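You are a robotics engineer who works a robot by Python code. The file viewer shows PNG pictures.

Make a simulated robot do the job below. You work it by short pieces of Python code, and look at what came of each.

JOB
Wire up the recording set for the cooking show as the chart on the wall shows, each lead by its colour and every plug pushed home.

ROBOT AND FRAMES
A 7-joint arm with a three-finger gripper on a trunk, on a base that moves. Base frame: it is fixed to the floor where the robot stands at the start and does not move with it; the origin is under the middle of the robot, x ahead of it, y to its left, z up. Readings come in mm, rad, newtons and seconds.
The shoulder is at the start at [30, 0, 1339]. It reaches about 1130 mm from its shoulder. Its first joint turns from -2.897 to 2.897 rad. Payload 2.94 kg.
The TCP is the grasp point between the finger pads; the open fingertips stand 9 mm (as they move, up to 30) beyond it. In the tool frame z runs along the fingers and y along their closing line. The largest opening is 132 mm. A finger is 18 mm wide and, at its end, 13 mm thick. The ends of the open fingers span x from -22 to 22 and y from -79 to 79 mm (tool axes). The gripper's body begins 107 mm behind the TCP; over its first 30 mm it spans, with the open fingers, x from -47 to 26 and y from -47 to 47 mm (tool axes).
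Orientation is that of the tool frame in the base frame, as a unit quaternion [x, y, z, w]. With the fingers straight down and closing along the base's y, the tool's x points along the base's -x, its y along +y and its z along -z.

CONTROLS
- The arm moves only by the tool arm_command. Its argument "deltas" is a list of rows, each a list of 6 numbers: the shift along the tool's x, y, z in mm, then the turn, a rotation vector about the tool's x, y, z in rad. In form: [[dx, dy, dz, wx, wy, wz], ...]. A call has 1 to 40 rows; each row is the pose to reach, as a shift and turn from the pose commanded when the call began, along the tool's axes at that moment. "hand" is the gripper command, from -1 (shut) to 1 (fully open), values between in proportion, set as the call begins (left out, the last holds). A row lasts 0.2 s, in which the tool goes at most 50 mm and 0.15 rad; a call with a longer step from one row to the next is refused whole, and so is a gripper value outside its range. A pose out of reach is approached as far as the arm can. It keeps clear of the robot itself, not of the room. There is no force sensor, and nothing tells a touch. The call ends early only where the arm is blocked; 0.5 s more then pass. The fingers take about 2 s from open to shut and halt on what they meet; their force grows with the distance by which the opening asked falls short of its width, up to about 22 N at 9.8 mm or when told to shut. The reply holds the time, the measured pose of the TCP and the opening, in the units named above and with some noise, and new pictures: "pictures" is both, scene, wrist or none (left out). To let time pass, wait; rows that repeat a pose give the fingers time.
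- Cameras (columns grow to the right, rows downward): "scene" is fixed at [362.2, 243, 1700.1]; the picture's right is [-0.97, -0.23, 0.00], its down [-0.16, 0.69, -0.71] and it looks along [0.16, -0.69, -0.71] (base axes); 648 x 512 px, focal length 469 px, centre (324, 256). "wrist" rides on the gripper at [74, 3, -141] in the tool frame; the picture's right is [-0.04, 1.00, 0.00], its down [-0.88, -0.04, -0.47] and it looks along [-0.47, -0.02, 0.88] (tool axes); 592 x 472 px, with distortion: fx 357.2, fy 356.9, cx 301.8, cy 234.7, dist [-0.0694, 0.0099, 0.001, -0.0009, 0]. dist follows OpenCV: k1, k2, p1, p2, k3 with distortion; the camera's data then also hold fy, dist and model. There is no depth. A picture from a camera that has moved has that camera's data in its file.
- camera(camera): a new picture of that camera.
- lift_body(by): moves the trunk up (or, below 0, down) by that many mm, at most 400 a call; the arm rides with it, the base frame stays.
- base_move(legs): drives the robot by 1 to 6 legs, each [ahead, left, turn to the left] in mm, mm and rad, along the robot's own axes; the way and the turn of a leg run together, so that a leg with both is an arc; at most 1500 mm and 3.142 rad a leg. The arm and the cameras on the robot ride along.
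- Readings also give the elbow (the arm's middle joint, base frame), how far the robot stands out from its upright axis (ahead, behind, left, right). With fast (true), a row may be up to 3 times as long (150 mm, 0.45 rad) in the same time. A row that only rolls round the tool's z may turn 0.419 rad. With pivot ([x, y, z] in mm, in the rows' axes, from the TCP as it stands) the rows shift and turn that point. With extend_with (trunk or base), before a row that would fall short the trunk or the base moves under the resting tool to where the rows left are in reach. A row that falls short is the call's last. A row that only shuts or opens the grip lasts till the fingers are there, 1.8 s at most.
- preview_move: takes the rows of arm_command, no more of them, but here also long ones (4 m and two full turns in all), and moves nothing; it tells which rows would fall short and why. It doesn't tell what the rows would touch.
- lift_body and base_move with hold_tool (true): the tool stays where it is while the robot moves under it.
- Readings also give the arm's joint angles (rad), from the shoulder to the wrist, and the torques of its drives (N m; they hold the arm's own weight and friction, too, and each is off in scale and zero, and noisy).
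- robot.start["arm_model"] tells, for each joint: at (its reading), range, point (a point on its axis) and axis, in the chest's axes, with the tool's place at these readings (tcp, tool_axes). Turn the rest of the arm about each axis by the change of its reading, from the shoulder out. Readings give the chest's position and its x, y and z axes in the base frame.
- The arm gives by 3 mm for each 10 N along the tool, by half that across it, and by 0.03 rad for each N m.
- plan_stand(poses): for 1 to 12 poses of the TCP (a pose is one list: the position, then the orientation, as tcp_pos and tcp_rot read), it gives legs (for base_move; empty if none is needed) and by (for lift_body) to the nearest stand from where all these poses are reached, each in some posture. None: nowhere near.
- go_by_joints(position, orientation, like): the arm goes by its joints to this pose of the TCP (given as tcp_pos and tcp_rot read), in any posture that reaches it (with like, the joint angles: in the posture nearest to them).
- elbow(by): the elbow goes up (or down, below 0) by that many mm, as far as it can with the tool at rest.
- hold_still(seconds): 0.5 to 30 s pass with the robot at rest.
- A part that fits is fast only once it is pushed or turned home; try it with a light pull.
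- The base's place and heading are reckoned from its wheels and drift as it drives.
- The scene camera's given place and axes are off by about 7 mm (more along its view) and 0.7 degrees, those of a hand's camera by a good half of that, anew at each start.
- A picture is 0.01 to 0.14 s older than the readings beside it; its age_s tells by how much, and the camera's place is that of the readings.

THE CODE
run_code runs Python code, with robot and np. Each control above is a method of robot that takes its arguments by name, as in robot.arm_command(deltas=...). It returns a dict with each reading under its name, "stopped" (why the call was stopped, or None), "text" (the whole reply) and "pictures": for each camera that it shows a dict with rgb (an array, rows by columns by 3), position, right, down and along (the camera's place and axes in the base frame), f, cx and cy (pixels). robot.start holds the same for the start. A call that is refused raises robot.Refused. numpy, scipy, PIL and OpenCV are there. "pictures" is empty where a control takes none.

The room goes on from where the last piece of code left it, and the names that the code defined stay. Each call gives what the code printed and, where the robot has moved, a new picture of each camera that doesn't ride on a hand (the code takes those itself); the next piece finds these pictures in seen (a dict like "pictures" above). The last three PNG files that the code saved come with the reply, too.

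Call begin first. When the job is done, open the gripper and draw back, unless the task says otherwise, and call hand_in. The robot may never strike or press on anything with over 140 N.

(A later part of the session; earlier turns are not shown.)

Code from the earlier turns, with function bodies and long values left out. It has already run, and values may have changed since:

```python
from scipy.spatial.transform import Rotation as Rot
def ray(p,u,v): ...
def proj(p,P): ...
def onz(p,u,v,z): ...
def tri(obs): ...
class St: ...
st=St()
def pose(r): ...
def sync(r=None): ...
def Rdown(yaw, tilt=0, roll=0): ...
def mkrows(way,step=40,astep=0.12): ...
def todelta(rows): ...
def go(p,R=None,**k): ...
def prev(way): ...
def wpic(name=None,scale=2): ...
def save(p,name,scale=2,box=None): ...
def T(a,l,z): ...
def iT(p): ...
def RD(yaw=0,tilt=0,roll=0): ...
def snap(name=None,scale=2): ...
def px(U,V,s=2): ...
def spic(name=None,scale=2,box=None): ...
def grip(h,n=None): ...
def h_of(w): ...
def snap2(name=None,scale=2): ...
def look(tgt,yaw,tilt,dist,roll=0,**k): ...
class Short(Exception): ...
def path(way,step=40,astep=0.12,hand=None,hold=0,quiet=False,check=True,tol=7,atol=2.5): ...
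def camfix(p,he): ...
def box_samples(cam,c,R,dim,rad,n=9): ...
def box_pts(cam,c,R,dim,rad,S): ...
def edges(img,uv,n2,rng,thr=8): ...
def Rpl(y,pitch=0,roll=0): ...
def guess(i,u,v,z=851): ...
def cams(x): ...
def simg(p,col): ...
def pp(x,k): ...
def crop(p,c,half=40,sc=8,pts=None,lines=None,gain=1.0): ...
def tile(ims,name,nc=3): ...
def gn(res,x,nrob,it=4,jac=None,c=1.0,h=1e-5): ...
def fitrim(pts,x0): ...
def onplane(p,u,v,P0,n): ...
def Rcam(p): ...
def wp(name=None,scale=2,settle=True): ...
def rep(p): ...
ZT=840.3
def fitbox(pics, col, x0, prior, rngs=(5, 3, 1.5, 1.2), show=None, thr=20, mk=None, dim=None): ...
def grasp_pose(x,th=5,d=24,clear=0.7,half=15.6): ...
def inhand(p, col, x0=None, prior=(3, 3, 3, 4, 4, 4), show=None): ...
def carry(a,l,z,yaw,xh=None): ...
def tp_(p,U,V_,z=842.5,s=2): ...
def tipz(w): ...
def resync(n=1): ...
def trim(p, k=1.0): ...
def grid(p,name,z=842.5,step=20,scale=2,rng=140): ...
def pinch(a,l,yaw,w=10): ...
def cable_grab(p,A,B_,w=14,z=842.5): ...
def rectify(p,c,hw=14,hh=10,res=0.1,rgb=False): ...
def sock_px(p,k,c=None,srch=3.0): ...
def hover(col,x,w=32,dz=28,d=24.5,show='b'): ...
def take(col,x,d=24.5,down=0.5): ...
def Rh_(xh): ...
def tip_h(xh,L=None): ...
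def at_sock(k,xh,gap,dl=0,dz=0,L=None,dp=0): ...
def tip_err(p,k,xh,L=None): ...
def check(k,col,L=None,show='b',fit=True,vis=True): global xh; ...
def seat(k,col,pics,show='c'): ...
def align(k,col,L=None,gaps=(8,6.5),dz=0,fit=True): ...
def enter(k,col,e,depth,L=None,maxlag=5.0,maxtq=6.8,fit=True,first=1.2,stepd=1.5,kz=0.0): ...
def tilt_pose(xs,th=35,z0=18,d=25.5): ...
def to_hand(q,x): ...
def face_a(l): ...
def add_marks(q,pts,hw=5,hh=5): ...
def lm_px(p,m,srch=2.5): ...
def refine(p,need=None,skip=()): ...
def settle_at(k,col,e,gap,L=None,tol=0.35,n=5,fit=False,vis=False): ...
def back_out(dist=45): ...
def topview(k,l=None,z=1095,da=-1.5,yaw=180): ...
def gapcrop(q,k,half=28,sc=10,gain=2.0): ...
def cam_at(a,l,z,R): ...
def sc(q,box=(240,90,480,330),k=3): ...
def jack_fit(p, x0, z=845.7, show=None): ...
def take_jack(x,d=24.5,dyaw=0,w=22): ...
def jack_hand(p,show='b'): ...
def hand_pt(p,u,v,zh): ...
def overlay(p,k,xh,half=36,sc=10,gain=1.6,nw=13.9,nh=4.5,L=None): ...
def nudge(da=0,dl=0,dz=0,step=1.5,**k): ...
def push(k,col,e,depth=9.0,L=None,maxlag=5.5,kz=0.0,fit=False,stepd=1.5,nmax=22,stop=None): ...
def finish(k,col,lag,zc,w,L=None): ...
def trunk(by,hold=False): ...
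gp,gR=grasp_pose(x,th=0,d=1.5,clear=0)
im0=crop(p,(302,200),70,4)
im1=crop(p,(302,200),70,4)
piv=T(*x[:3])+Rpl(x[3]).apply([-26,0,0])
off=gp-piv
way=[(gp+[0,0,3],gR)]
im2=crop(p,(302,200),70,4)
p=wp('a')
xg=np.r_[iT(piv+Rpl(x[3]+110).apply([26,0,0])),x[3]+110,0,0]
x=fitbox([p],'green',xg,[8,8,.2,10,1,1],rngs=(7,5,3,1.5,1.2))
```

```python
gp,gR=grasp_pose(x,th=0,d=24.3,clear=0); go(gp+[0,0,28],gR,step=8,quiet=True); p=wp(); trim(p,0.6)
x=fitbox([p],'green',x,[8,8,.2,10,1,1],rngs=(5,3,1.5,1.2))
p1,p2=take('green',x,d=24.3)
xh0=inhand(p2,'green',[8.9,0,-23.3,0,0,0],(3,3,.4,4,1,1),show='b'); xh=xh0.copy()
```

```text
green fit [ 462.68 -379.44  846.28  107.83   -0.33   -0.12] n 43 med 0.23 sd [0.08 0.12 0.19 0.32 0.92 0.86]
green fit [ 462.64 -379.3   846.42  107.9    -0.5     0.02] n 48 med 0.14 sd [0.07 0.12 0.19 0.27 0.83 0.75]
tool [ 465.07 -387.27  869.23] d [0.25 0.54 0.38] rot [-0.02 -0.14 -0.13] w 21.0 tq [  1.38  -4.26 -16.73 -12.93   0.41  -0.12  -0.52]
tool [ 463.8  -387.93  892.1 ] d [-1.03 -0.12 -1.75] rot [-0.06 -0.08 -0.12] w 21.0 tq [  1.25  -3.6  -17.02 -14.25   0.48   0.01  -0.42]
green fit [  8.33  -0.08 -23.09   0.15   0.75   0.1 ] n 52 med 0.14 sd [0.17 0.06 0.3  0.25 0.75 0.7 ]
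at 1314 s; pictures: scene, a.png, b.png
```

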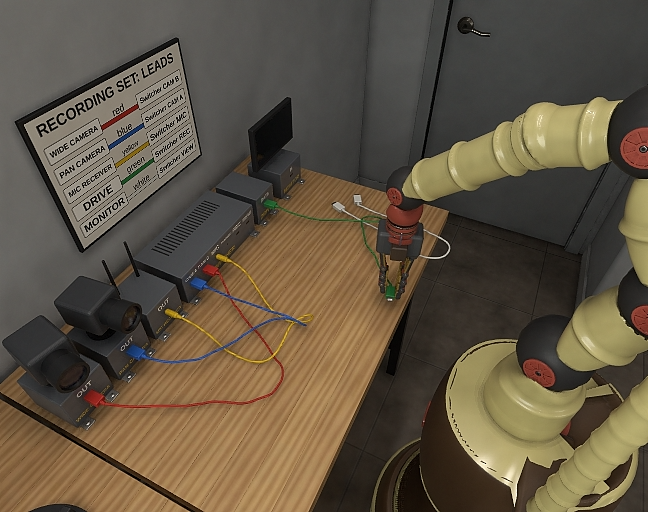

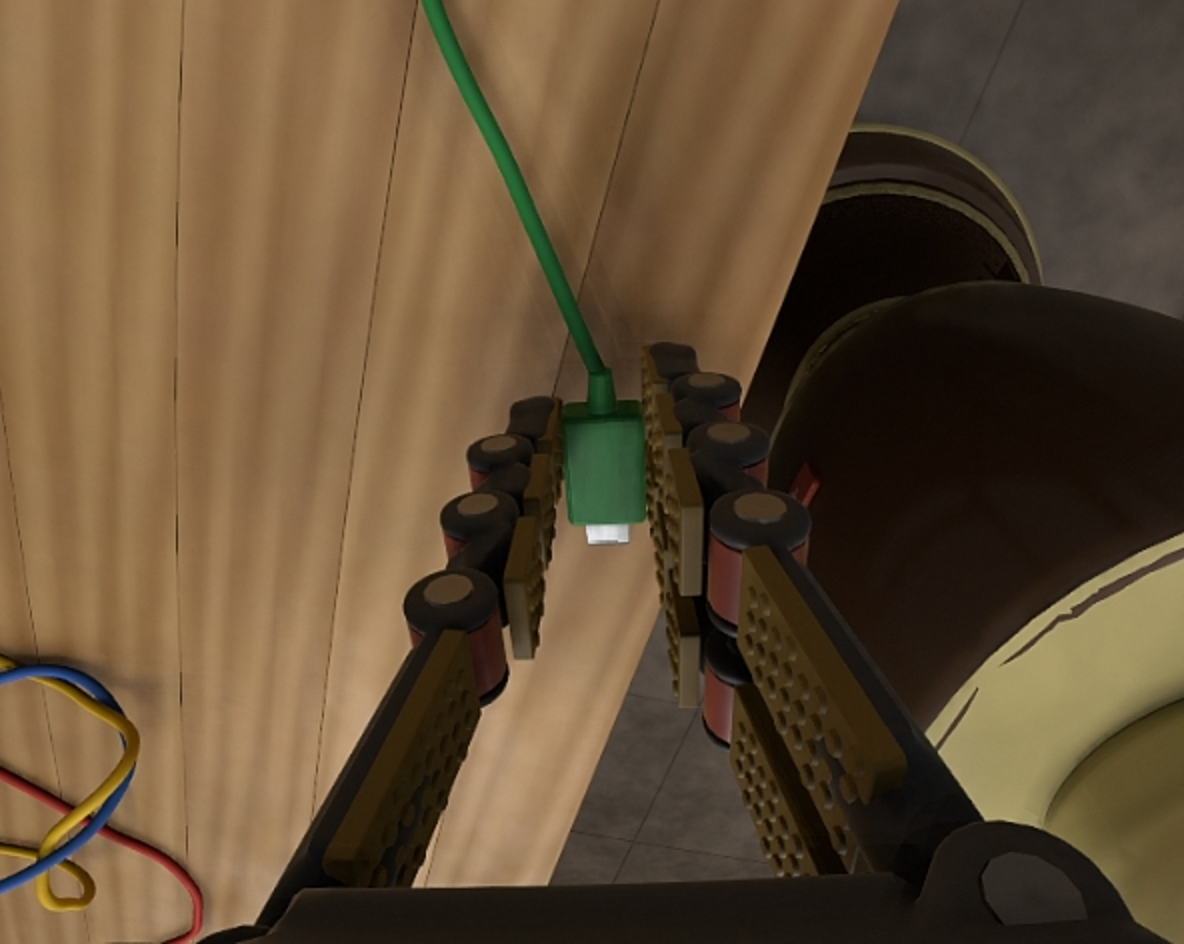

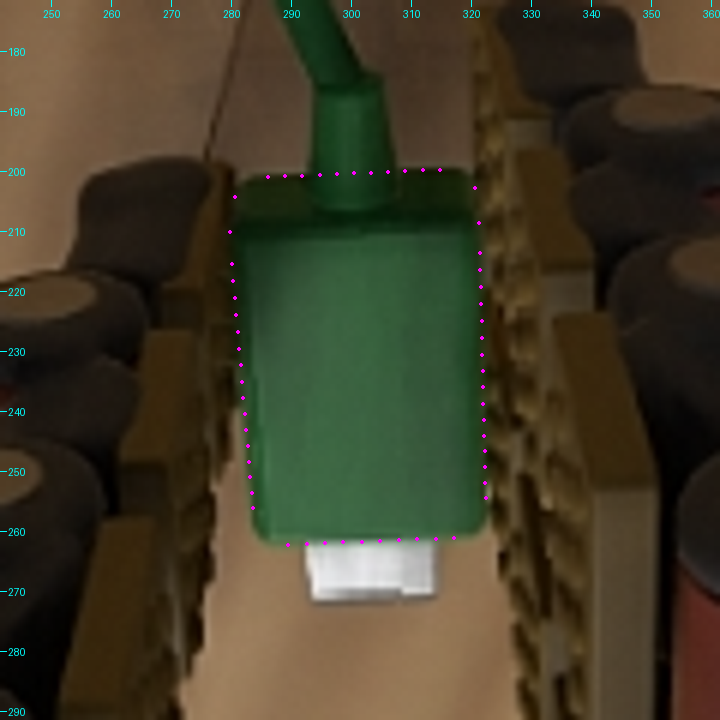

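```python
ims=[]
for P,yw in [((490,-370,1000),95),((520,-320,1120),70),((525,-260,1200),50),((520,-215,1230),45)]:
    go(T(*P),RD(yw),step=14,astep=0.1,quiet=True); ims.append(sc(spic(),(220,100,460,340),2))
tile(ims,'b',nc=2); p=wp('a',scale=1.5)
```

```text
at 1325 s; pictures: scene, b.png, a.png
```

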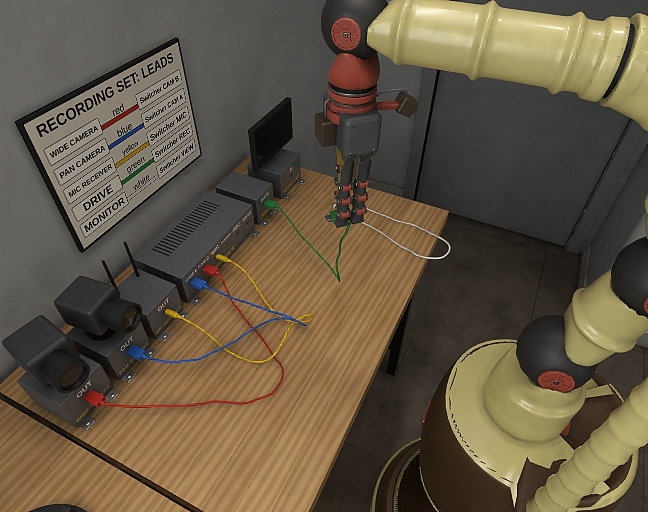

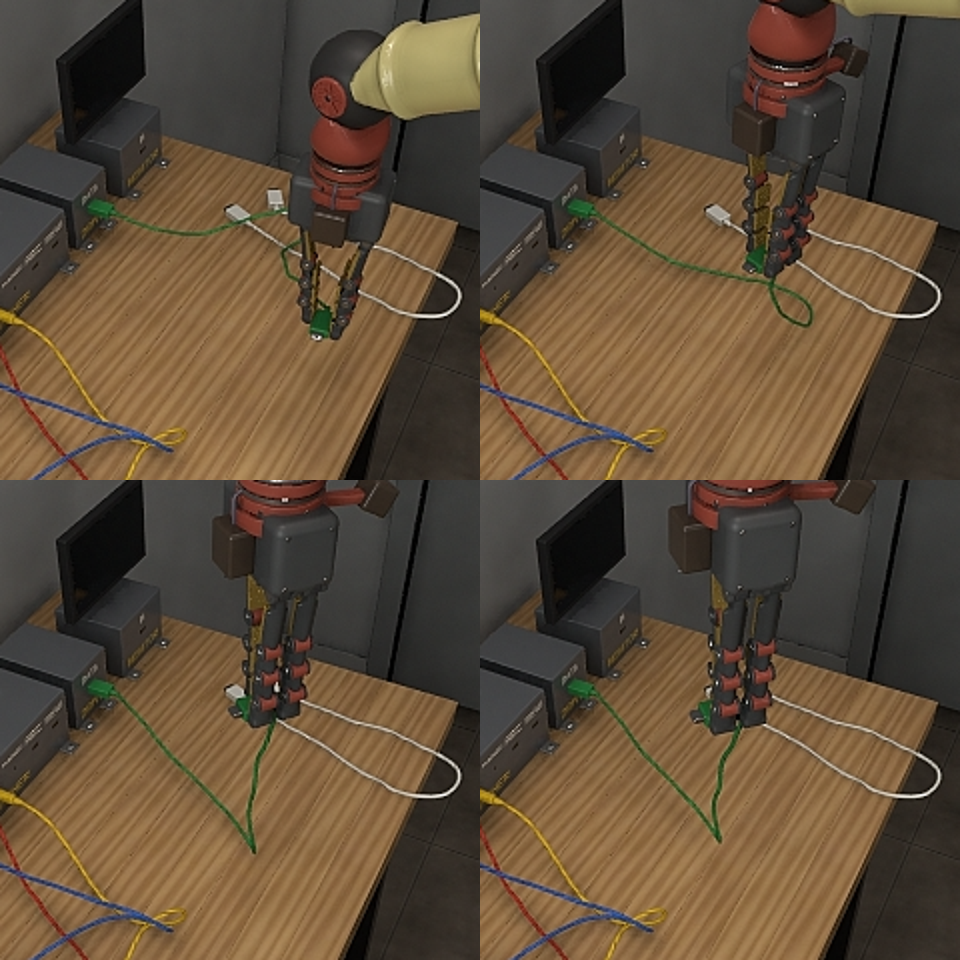

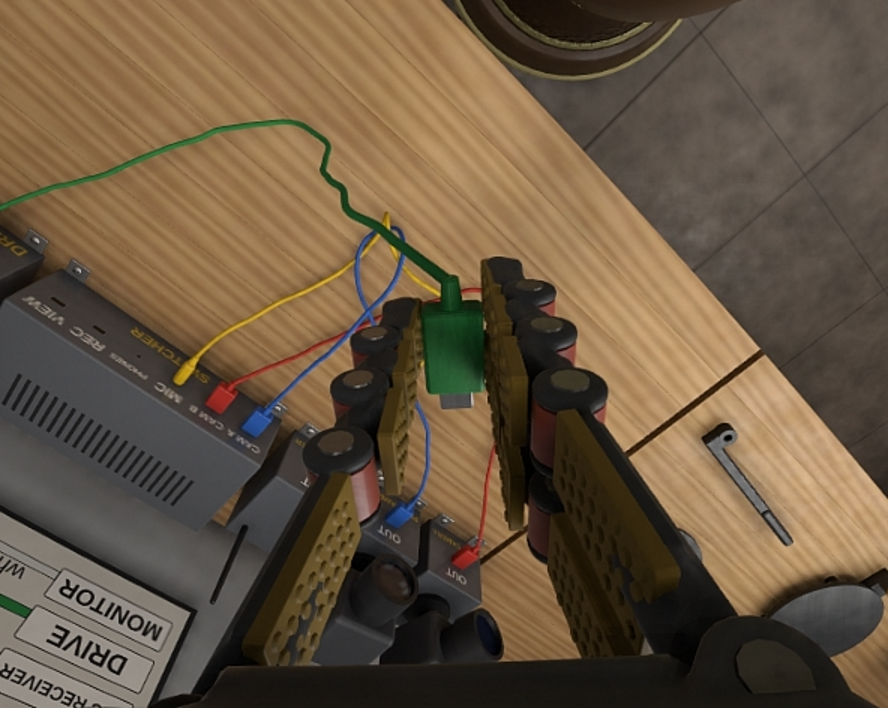

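```python
ims=[]
for P,yw in [((580,-290,1170),20),((680,-340,1090),5),((775,-372,990),0)]:
    go(T(*P),RD(yw),step=14,astep=0.1,quiet=True); ims.append(sc(spic(),(220,100,460,340),2))
tile(ims,'c')
p=wp(); xh0=inhand(p,'green',[8.4,0,-23.2,0,0,0],(1.5,1,.3,1,.5,.5)); xh=xh0.copy()
tp,tR=at_sock('REC',xh,30); go(tp+[0,0,40],tR,step=20,quiet=True); go(tp,tR,step=10,quiet=True)
p=wp('a'); rep(p); q,e,ang=align('REC','green')
```

```text
green fit [  8.49   0.05 -23.56   0.38   0.48  -0.02] n 51 med 0.16 sd [0.15 0.05 0.25 0.24 0.46 0.46]
tool [ 809.03 -378.9   911.96] d [-0.92 -0.32 -1.06] rot [0.21 0.11 0.26] w 21.0 tq [  1.24 -18.19 -23.55 -17.42   0.4    0.14  -0.6 ]
  tip [-8.98 -0.63 -0.34] raw [-9.07 -0.85  0.33] ang [0.2  0.23 0.21] xh [  8.53   0.06 -23.57   0.4 ] ['REC', 'm5', 'm8'] w 21.0 tq [0.4 0.1]
  tip [-7.99  0.41 -0.03] raw [-6.65  0.57  0.89] ang [0.24 0.12 0.18] xh [  8.58   0.02 -23.65   0.41] ['REC', 'm8'] w 21.0 tq [0.36 0.09]
  tip [-6.66 -0.6   0.42] raw [-6.12 -0.06 -0.15] ang [0.24 0.03 0.18] xh [  8.49   0.04 -23.47   0.45] ['REC', 'm5', 'm8'] w 21.0 tq [0.5  0.08]
at 1340 s; pictures: scene, c.png, a.png, b.png
```

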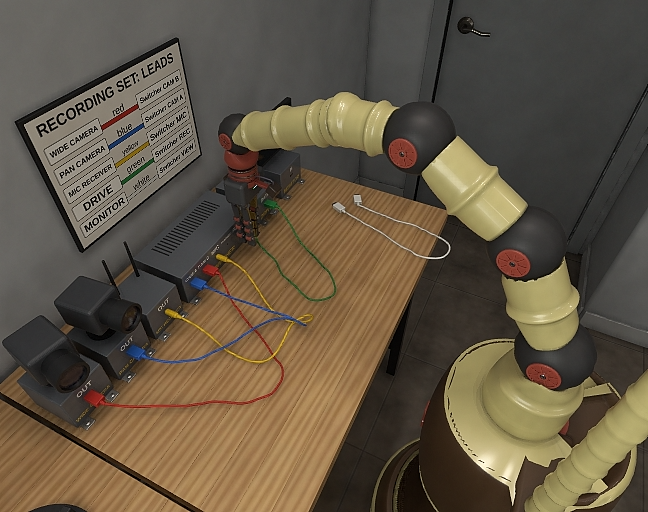

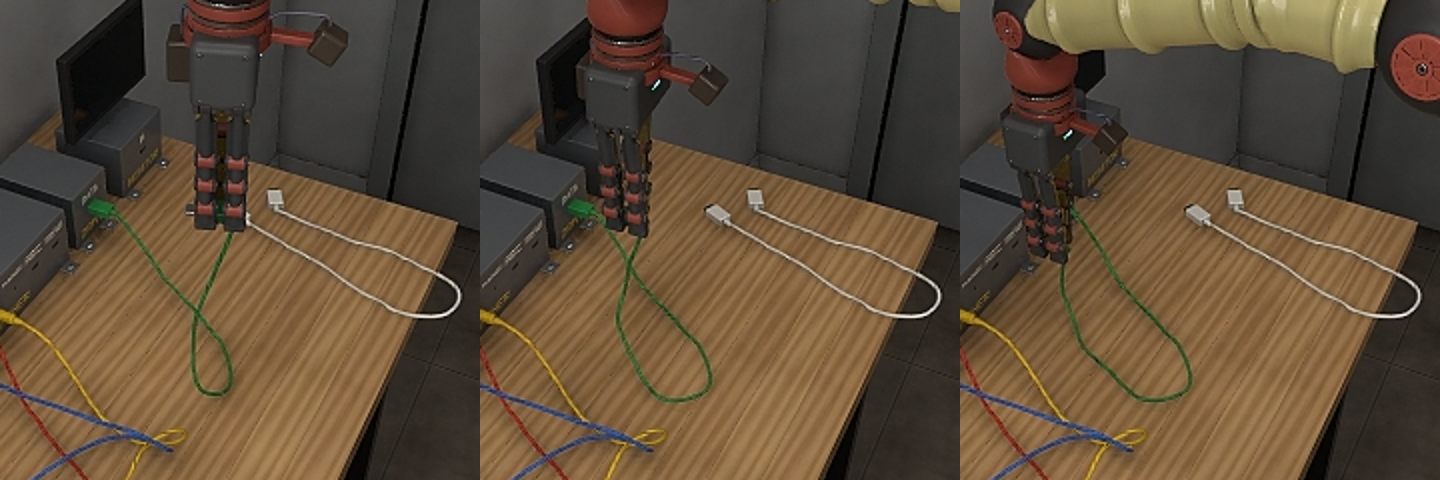

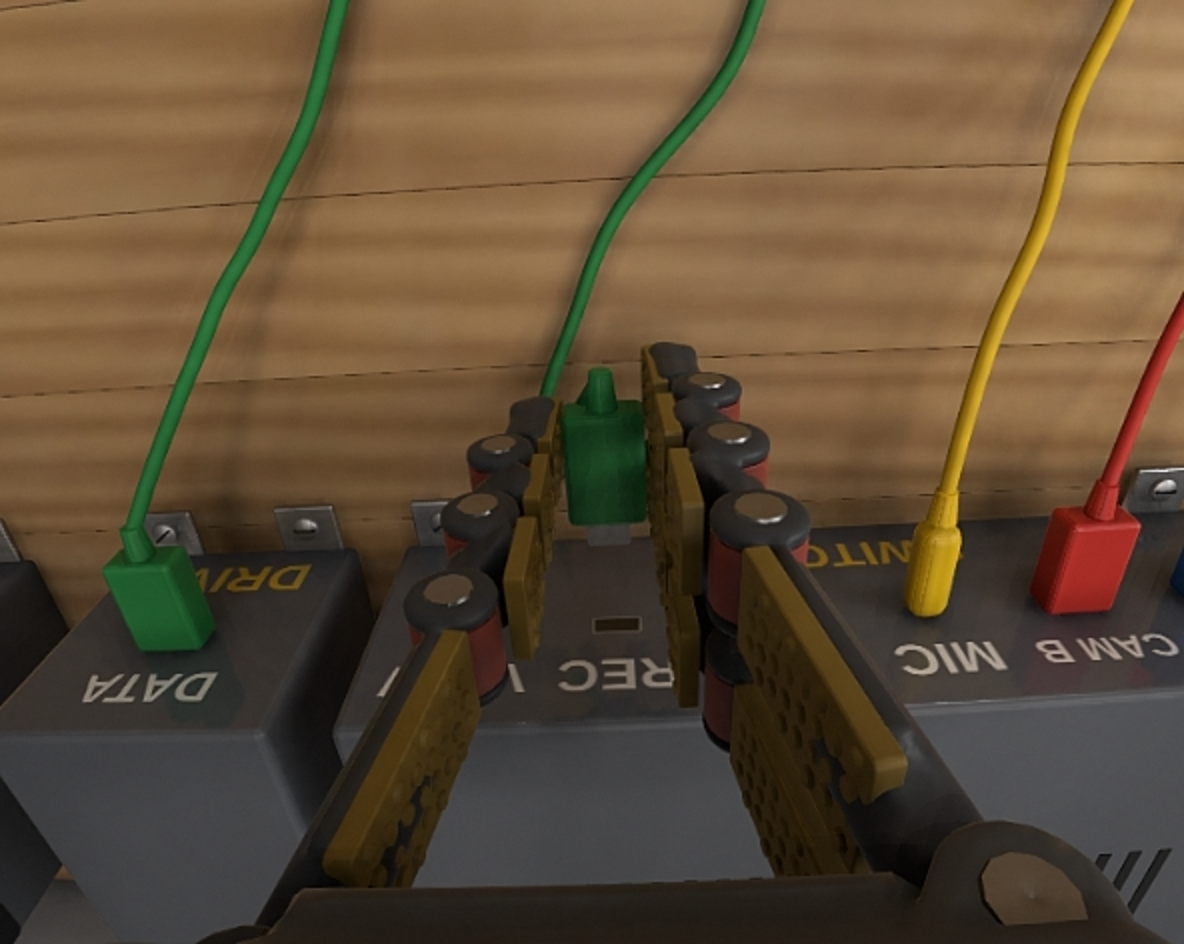

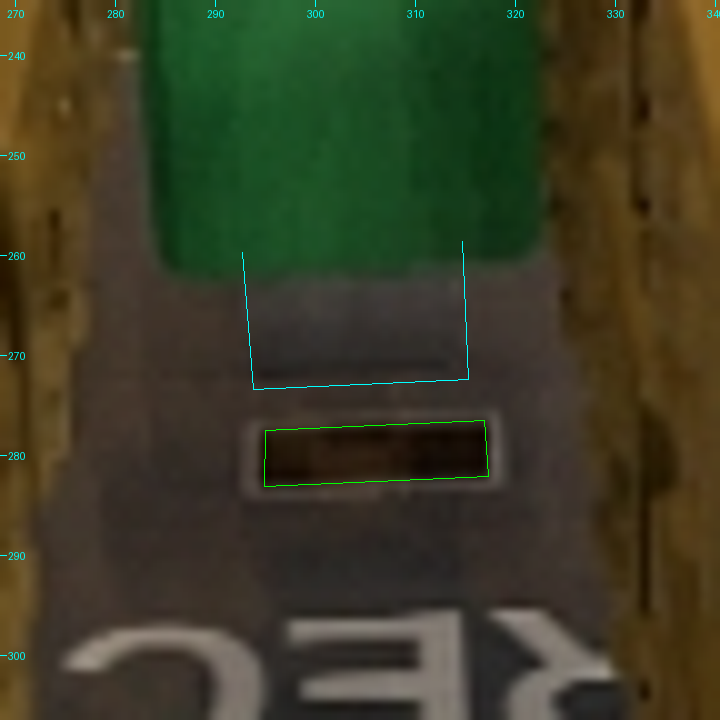

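```python
save(q,'a')
for P in [(874.2,-283,910.5),(874.4,-246,910.5),(872.3,-510,910.5),(874.1,-292,859)]:
    U,V_=(proj(q,T(*P))+.5)*2-.5; print(U,V_)
    if P[2]>900: add_marks(q,[(U,V_)])
xh=np.array([8.45,0.04,-23.35,0.42,0.4,0])
q,e,ang=check('REC','green',fit=False)
q,e=settle_at('REC','green',e,2.5)
q,e,lag,zc=push('REC','green',e)
```

```text
980.9641345953323 590.086900308272
1115.6764159503346 582.1161597193366
128.35564739957573 624.1911321550444
880.5521754081626 491.8505135812522
  tip [-6.73 -0.62  0.65] raw [-6.17 -0.08  0.12] ang [ 0.21 -0.08  0.24] xh [  8.45   0.04 -23.35   0.42] ['REC', 'm5', 'm8', 'm10', 'm11', 'm12'] w 21.0 tq [0.31 0.13]
  tip [-2.22  0.26  0.03] raw [-1.38  0.71  0.46] ang [ 0.23 -0.02  0.28] xh [  8.45   0.04 -23.35   0.42] ['m5', 'm8', 'm10', 'm11', 'm12'] w 21.0 tq [0.4  0.09]
  tip [-1.08  0.24  0.37] raw [-0.06 -0.17  1.11] ang [0.22 0.01 0.26] xh [  8.45   0.04 -23.35   0.42] ['m5', 'm8', 'm10', 'm11', 'm12'] w 21.0 tq [0.34 0.19]
    lag 0.36
  tip [0.04 0.21 0.18] raw [0.84 0.32 0.18] ang [0.21 0.07 0.26] xh [  8.45   0.04 -23.35   0.42] ['m5', 'm8', 'm10', 'm11', 'm12'] w 21.0 tq [0.41 0.07]
    lag 0.74
  tip [0.68 0.15 0.18] raw [ 1.43 -0.6   0.05] ang [0.22 0.19 0.27] xh [  8.45   0.04 -23.35   0.42] ['m5', 'm8', 'm10', 'm11', 'm12'] w 21.0 tq [ 0.44 -0.65]
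    lag 1.6
  tip [1.69 0.2  0.18] raw [2.29 0.17 0.88] ang [0.27 0.23 0.31] xh [  8.45   0.04 -23.35   0.42] ['m5', 'm8', 'm10', 'm11', 'm12'] w 21.0 tq [ 0.53 -1.21]
    lag 2.09
  tip [2.17 0.33 0.14] raw [2.78 0.25 1.03] ang [0.19 0.26 0.24] xh [  8.45   0.04 -23.35   0.42] ['m5', 'm8', 'm10', 'm11', 'm12'] w 21.0 tq [ 0.67 -1.64]
    lag 3.11
  tip [3.12 0.24 0.16] raw [3.73 0.11 1.03] ang [0.18 0.37 0.26] xh [  8.45   0.04 -23.35   0.42] ['m5', 'm8', 'm10', 'm11', 'm12'] w 21.0 tq [ 0.72 -2.46]
    lag 3.66
  tip [3.91 0.23 0.14] raw [ 3.55  1.09 -0.54] ang [0.22 0.48 0.28] xh [  8.45   0.04 -23.35   0.42] ['m5', 'm8', 'm10', 'm11', 'm12'] w 21.0 tq [ 0.62 -3.51]
    lag 4.37
  tip [4.77 0.09 0.12] raw [4.45 0.94 0.33] ang [0.28 0.61 0.35] xh [  8.45   0.04 -23.35   0.42] ['m5', 'm8', 'm10', 'm11', 'm12'] w 21.0 tq [ 0.62 -4.63]
    lag 5.01
  tip [ 7.31 -0.09  0.15] raw [8.09 1.09 0.92] ang [0.21 0.48 0.28] xh [  8.45   0.04 -23.35   0.42] ['m5', 'm8', 'm10', 'm11', 'm12'] w 21.0 tq [ 0.66 -3.48]
    lag 3.97
  tip [ 8.68 -0.09  0.17] raw [9.96 0.26 0.4 ] ang [0.21 0.49 0.29] xh [  8.45   0.04 -23.35   0.42] ['m5', 'm8', 'm10', 'm11', 'm12'] w 21.0 tq [ 0.86 -3.47]
    lag 4.1
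  tip [ 8.93 -0.04  0.12] raw [9.28 0.2  0.16] ang [0.19 0.6  0.23] xh [  8.45   0.04 -23.35   0.42] ['m5', 'm8', 'm10', 'm11', 'm12'] w 21.0 tq [ 0.9 -4.6]
    lag 5.36
bottomed
at 1353 s; pictures: scene, a.png, b.png
```

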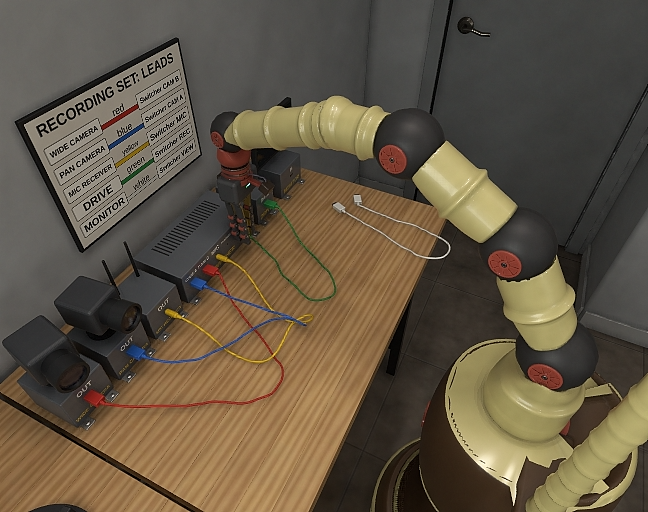

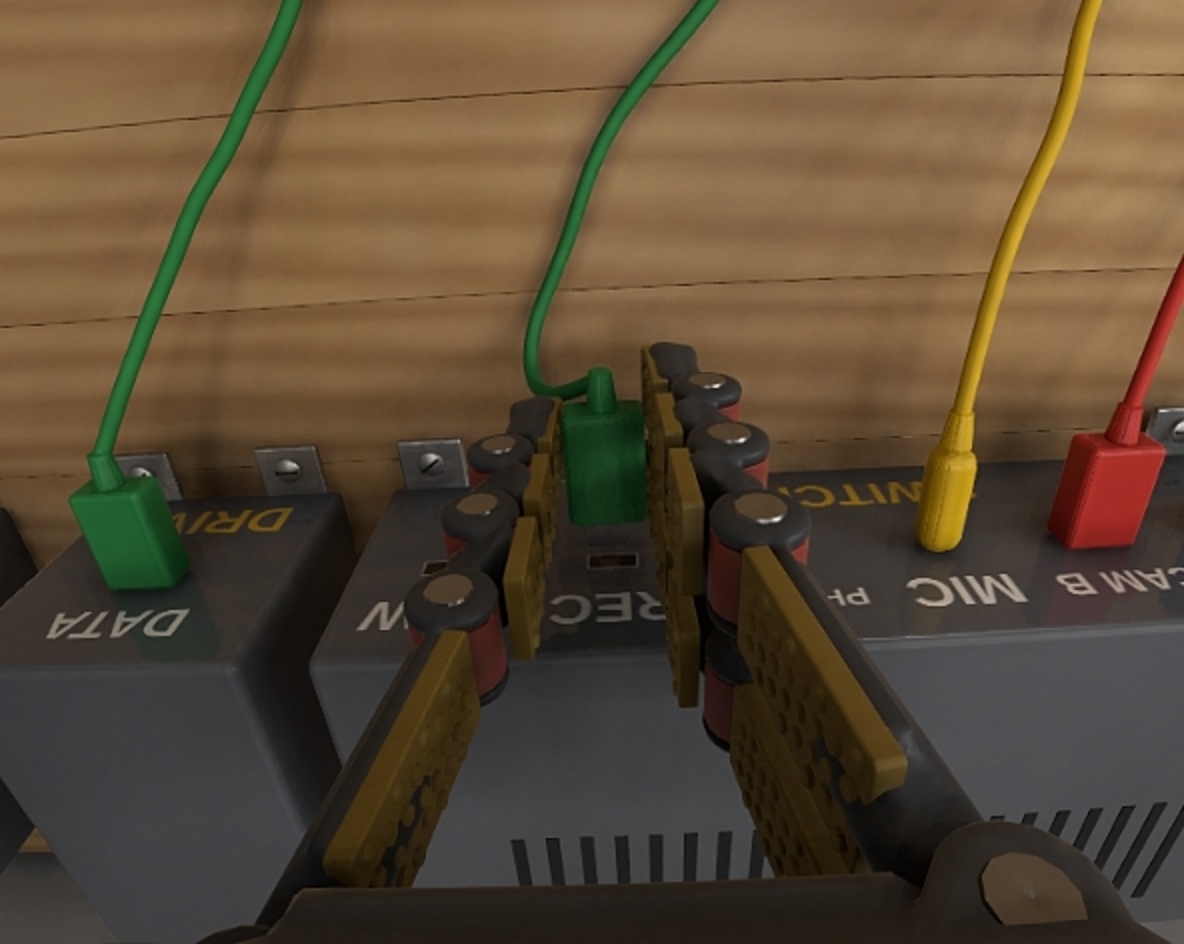

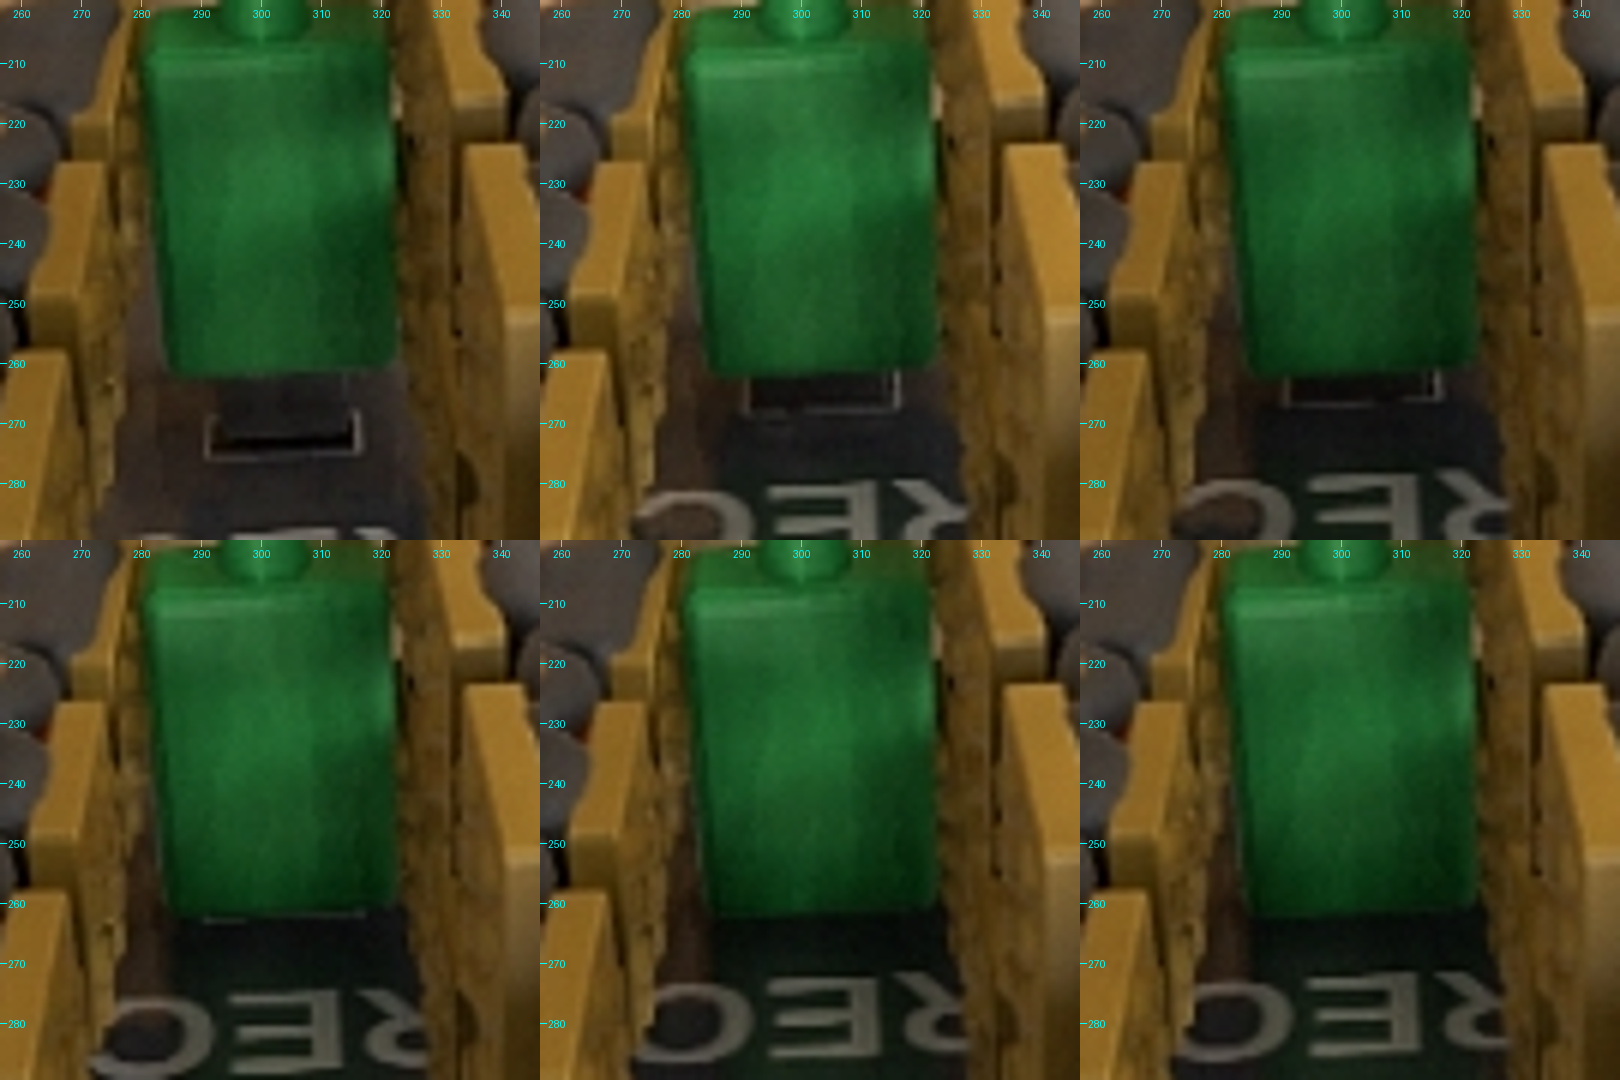

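```python
e=finish('REC','green',lag-0.9,zc,29)
p=wp('a'); seat('REC','green',[p])
go(st.p+T(-30,0,60),step=15,quiet=True)
go(T(700,-660,1000),RD(-20),step=30,hand=h_of(32)); p=wp(); grid(p,'b',z=846)
```

```text
tip [ 8.9  -0.04  0.19] raw [8.43 1.38 0.21] ang [ 0.24 -0.02  0.23] xh [  8.45   0.04 -23.35   0.42] ['m5', 'm8', 'm10', 'm11', 'm12'] w 21.0 tq [0.28 1.32]
  tip [ 8.91 -0.01  0.16] raw [8.52 1.4  0.27] ang [ 0.24 -0.05  0.24] xh [  8.45   0.04 -23.35   0.42] ['m5', 'm8', 'm10', 'm11', 'm12'] w 21.0 tq [0.37 1.64]
width 29.2 None
green fit [ 857.56 -378.93  889.62   -0.4    -0.17    0.01] n 41 med 0.2 sd [0.1  0.06 0.15 0.34 0.49 0.49]
REC gap body to face 0.27
at [ 698.28 -661.37 1000.  ] err [-1.72 -1.37  0.  ] rot [ 0.3  -0.21  0.08] w 32.5 q [ 0.61  0.45  0.3   1.09  0.01  1.29 -0.27]
at 1364 s; pictures: scene, a.png, c.png, b.png
```

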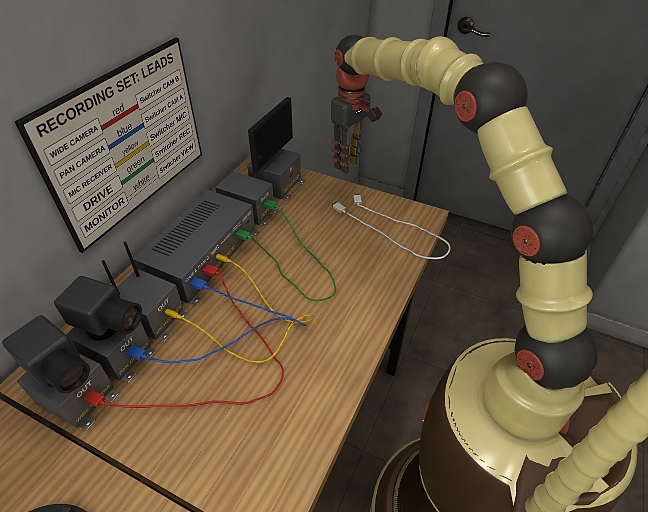

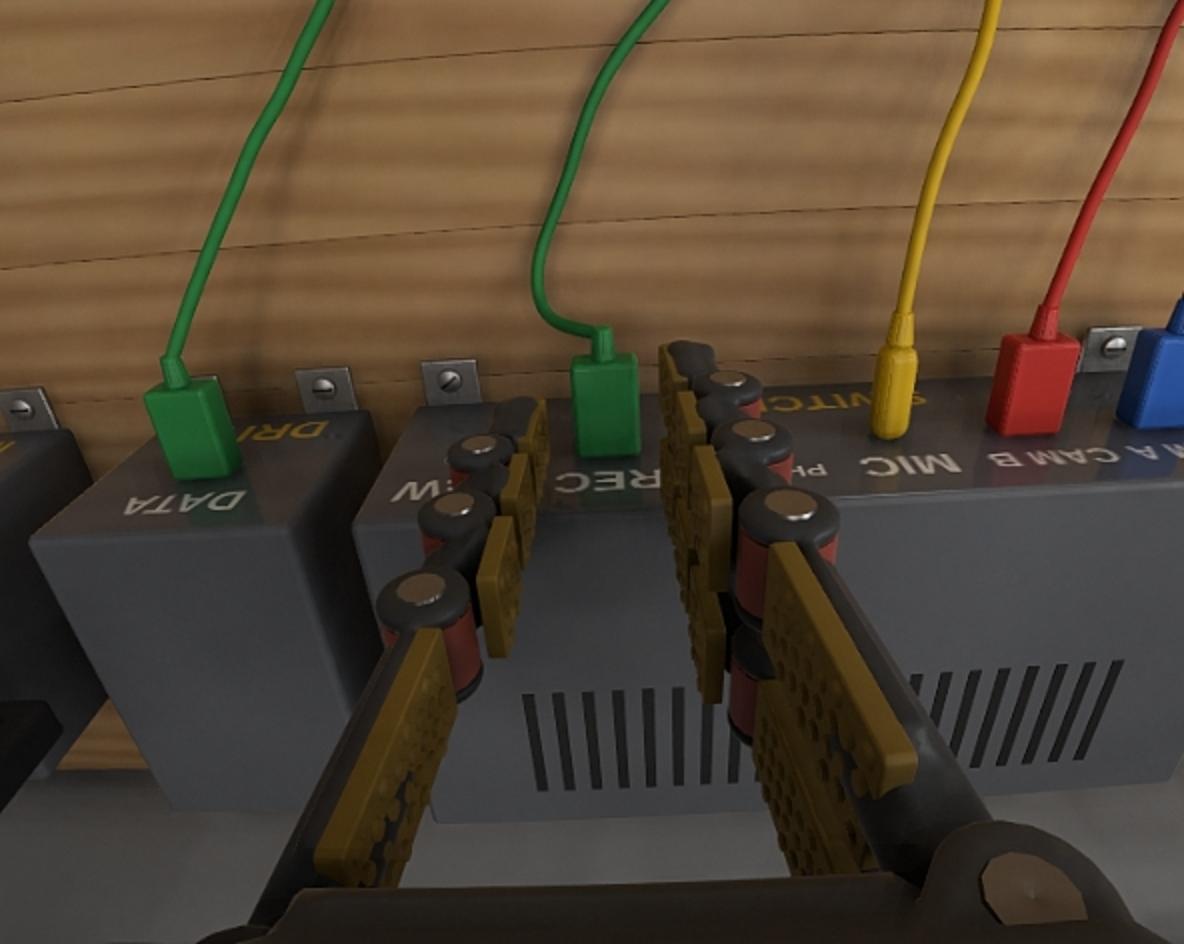

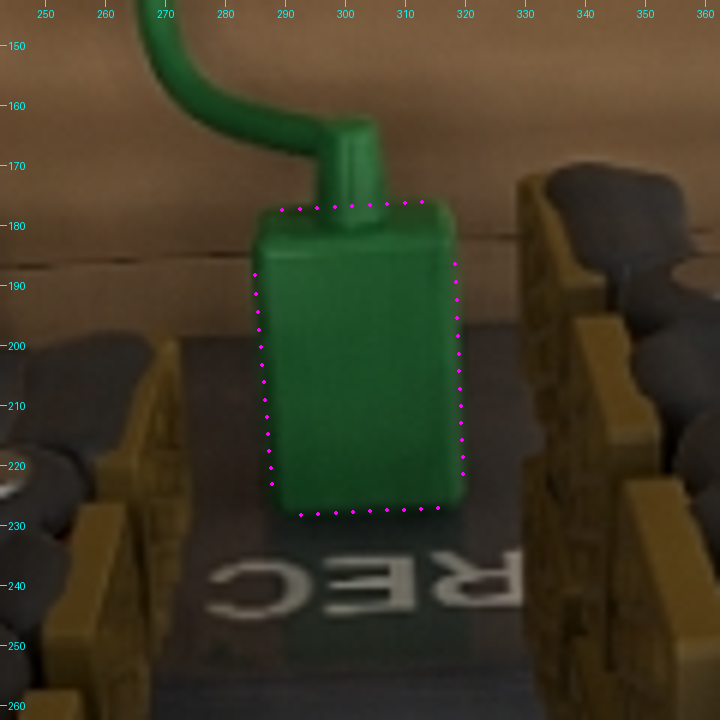

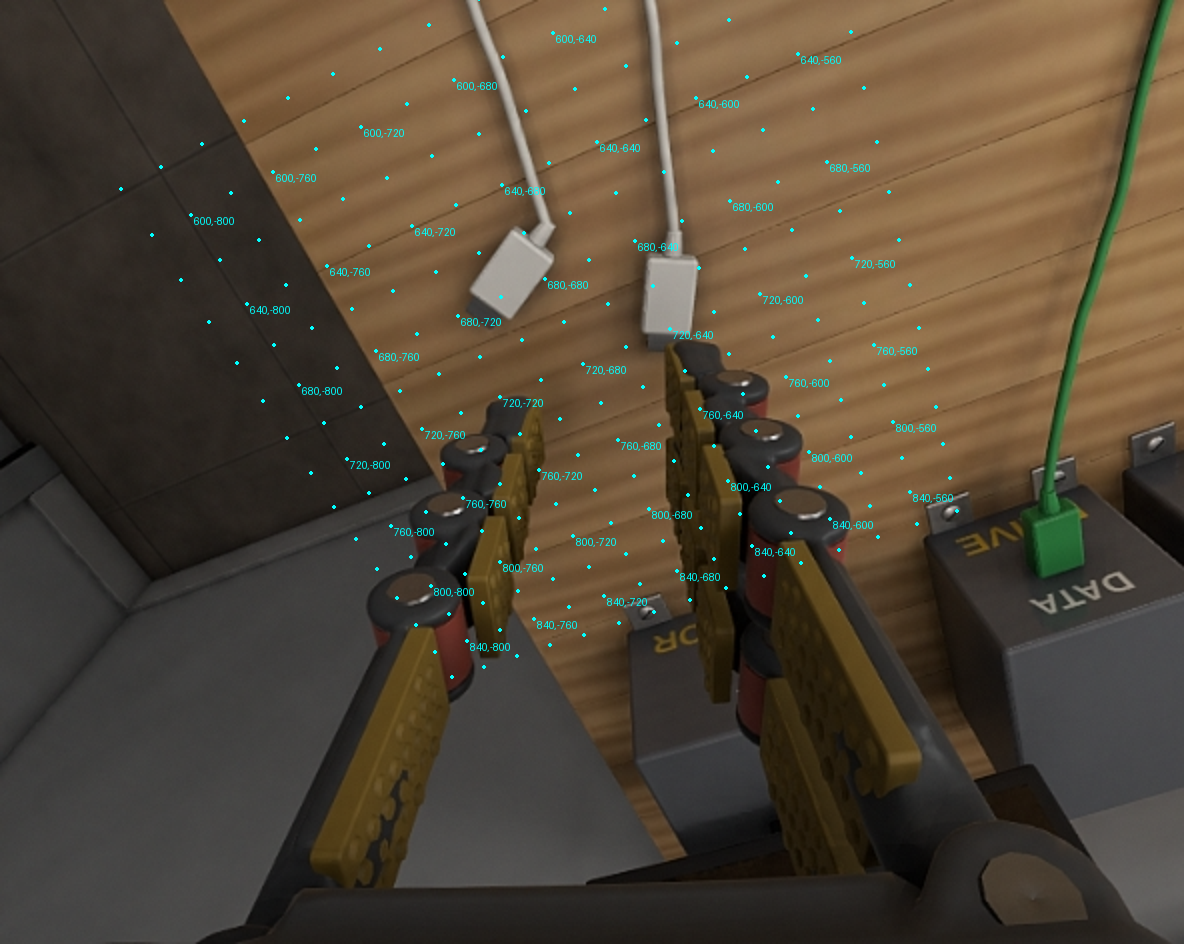

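```python
go(T(740,-560,1100),RD(0),step=30,quiet=True); pa=wp('a')
go(T(770,-690,1150),RD(0),step=30,quiet=True); pb=wp('b')
```

```text
Traceback (most recent call last):
  File "code139", line 2, in <module>
    go(T(770,-690,1150),RD(0),step=30,quiet=True); pb=wp('b')
    ~~^^^^^^^^^^^^^^^^^^^^^^^^^^^^^^^^^^^^^^^^^^^
  File "code4", line 37, in go
    def go(p,R=None,**k): return path([(p,R)],**k)
                                 ~~~~^^^^^^^^^^^^^
  File "code15", line 12, in path
    if 'every row is in reach' not in t: raise Short('preview: '+t)
                                         ^^^^^^^^^^^^^^^^^^^^^^^^^^
Short: preview: would fall short: row 5 (row 5: the arm is stretched; short by 5.0 mm and 0.0 rad; the last pose is in reach with the trunk moved by 50.0 mm; with extend_with the robot looks for a place from which the rows are in reach)
at 1367 s; pictures: scene, a.png
```

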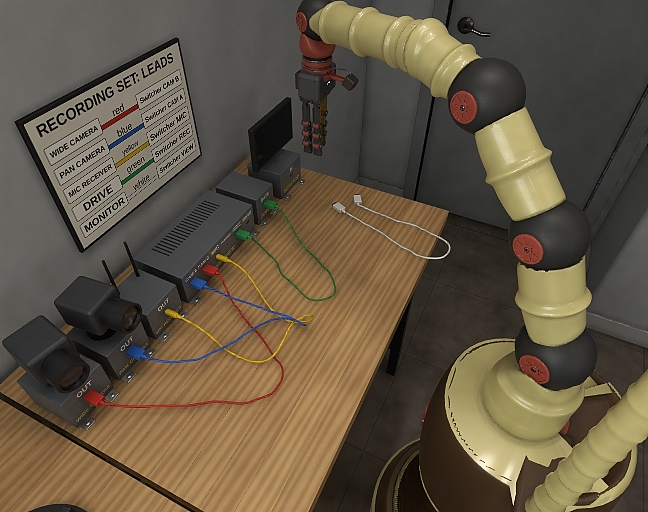

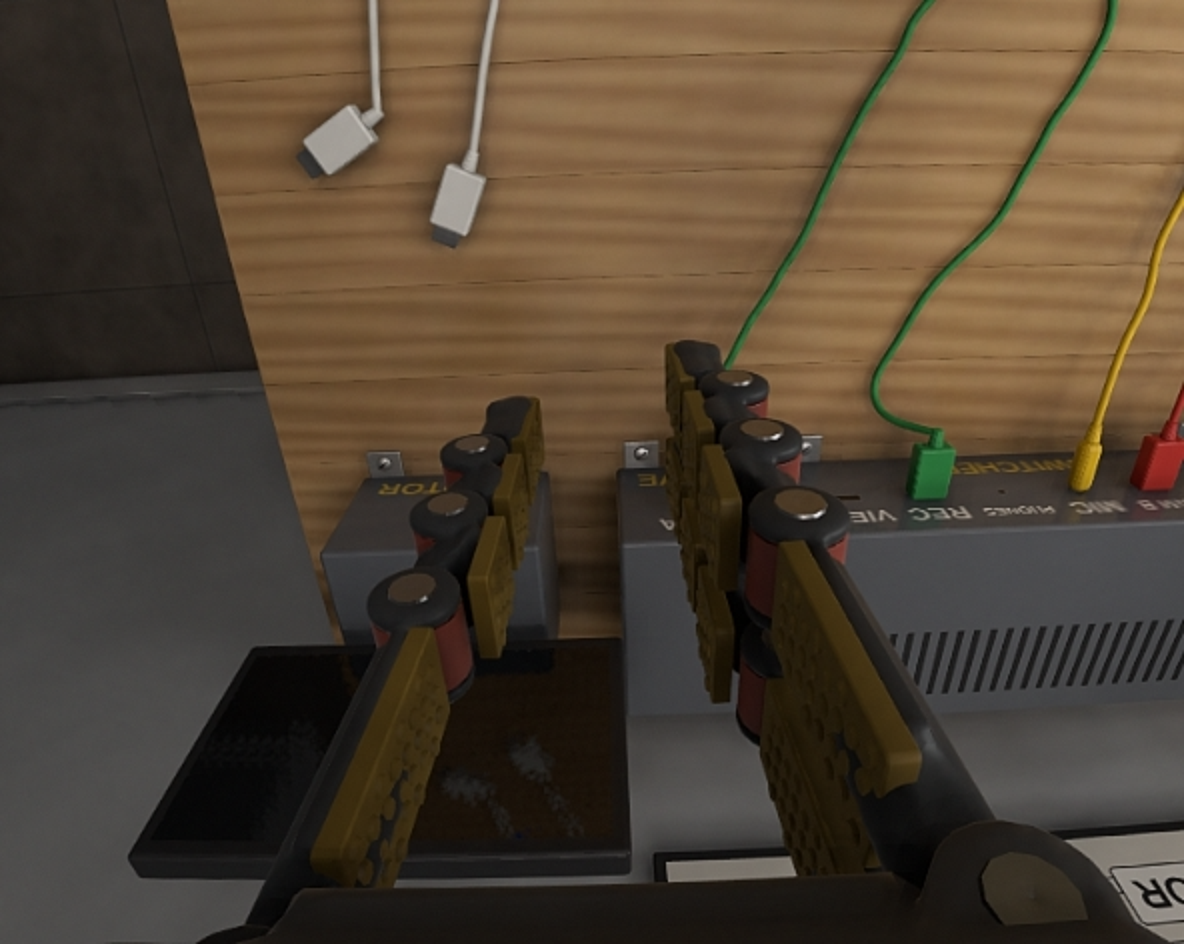

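```python
trunk(70)
go(T(760,-690,1160),RD(0),step=30,quiet=True); pb=wp('b')
```

```text
at 1372 s; pictures: scene, b.png
```

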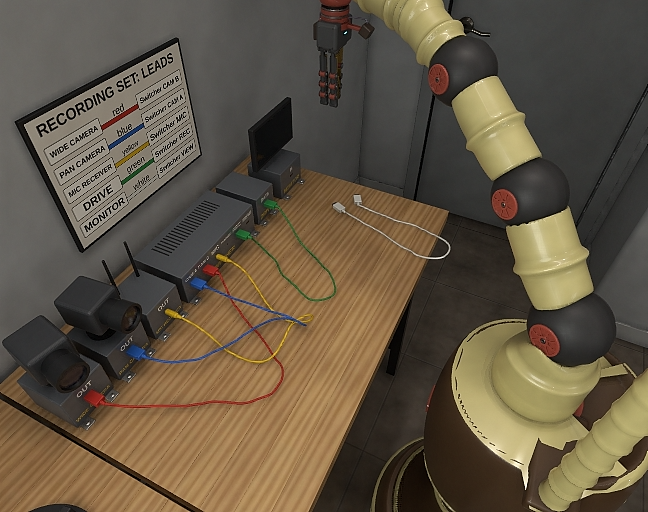

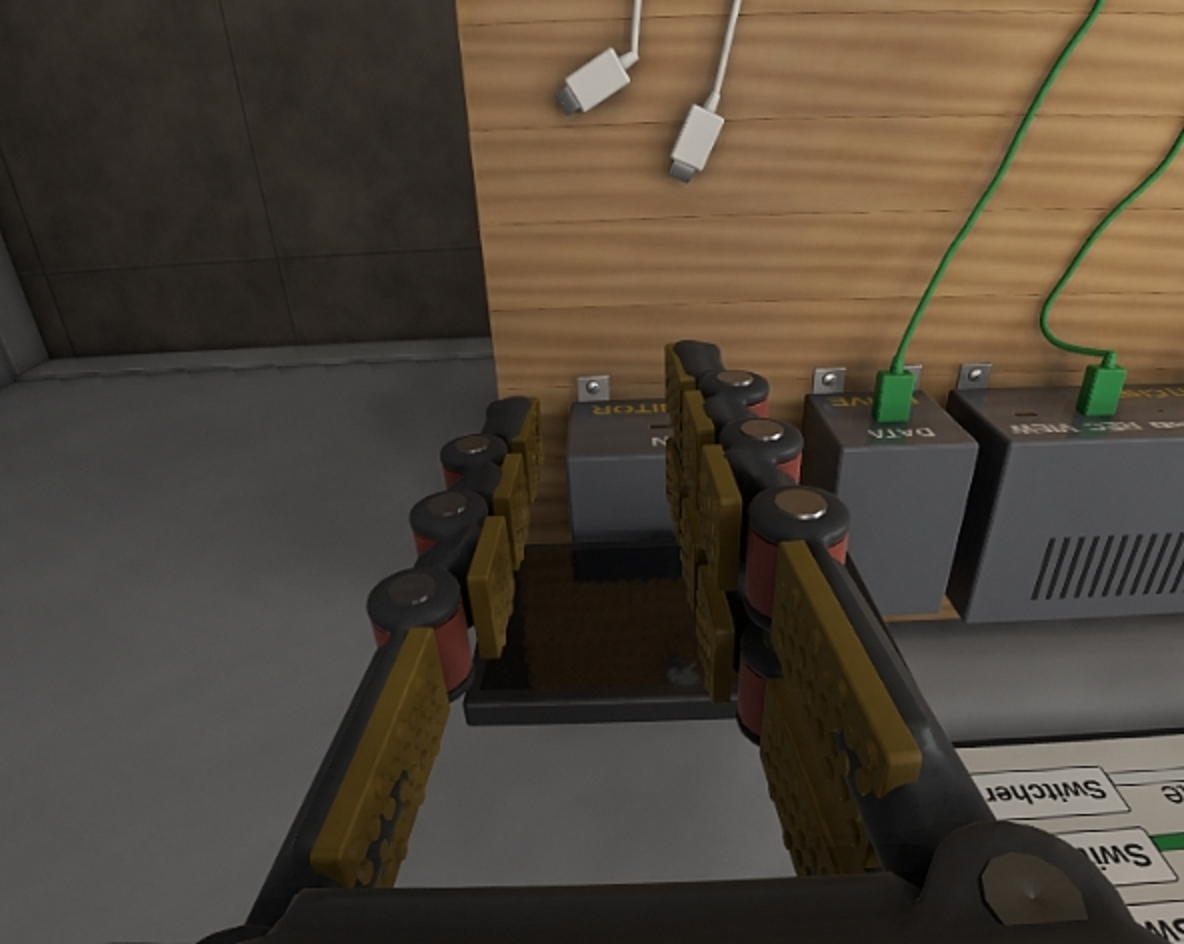

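```python
def tri(obs):
    A=np.zeros((3,3));b=np.zeros(3)
    for p_,U,V_ in obs:
        o,d=ray(p_,*px(U,V_)); d=d/np.linalg.norm(d); M=np.eye(3)-np.outer(d,d); A+=M;b+=M@o
    return iT(np.linalg.solve(A,b))
c=tri([(pa,130,857),(pb,466,703)]); print('top right front corner',c)
print('top left',iT(onz(pa,*px(630,852),c[2])))
print('bottom edge',iT(onplane(pa,*px(252,647),T(*c),T(0,1,0))))
rows=mkrows([(T(800,-660,960),RD(0)),(T(846,-660,913),RD(0))],40,0.12); print(robot.preview_move(deltas=todelta(rows))['text'])
```

```text
top right front corner [ 921.1  -761.75 1071.56]
top left [ 922.52 -557.96 1071.56]
bottom edge [ 919.72 -761.75  947.67]
every row is in reach
at 1372 s; pictures: scene
```

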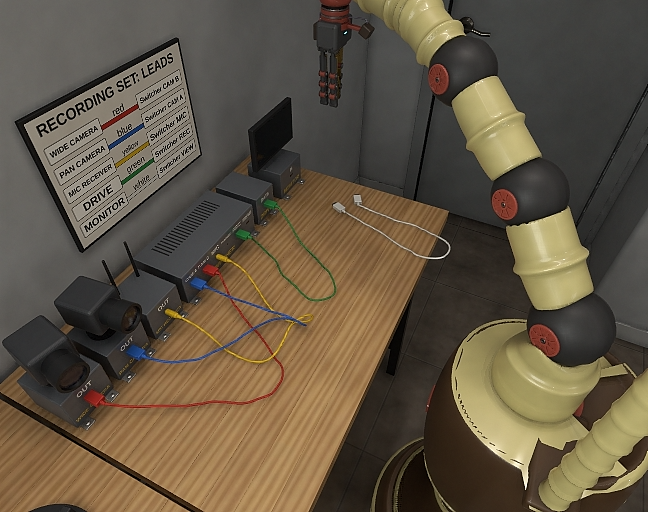

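```python
go(T(700,-690,1080),RD(-25),step=30,quiet=True); trunk(-50)
go(T(668,-690,960),RD(-55),step=25,quiet=True); p=wp()
x=fitbox([p],'white',[672,-695,846,-55,0,0],[8,8,.2,10,1,1],rngs=(7,5,3,1.5,1.2),show='c')
x,p=hover('white',x)
```

```text
white fit [ 673.75 -692.19  846.12  -60.74   -0.06    0.25] n 30 med 0.41 sd [0.11 0.13 0.2  0.5  1.   0.97]
tool [ 669.05 -683.05  899.53] d [-0.35  1.38  1.53] rot [-0.02 -0.01  0.24] w 32.5 tq [  0.7  -18.72 -23.59 -17.05   0.53   0.12  -0.53]
white fit [ 672.37 -689.96  846.34  -60.89   -0.25    0.07] n 38 med 0.42 sd [0.09 0.12 0.19 0.33 0.95 0.8 ]
at 1380 s; pictures: scene, c.png, a.png, b.png
```

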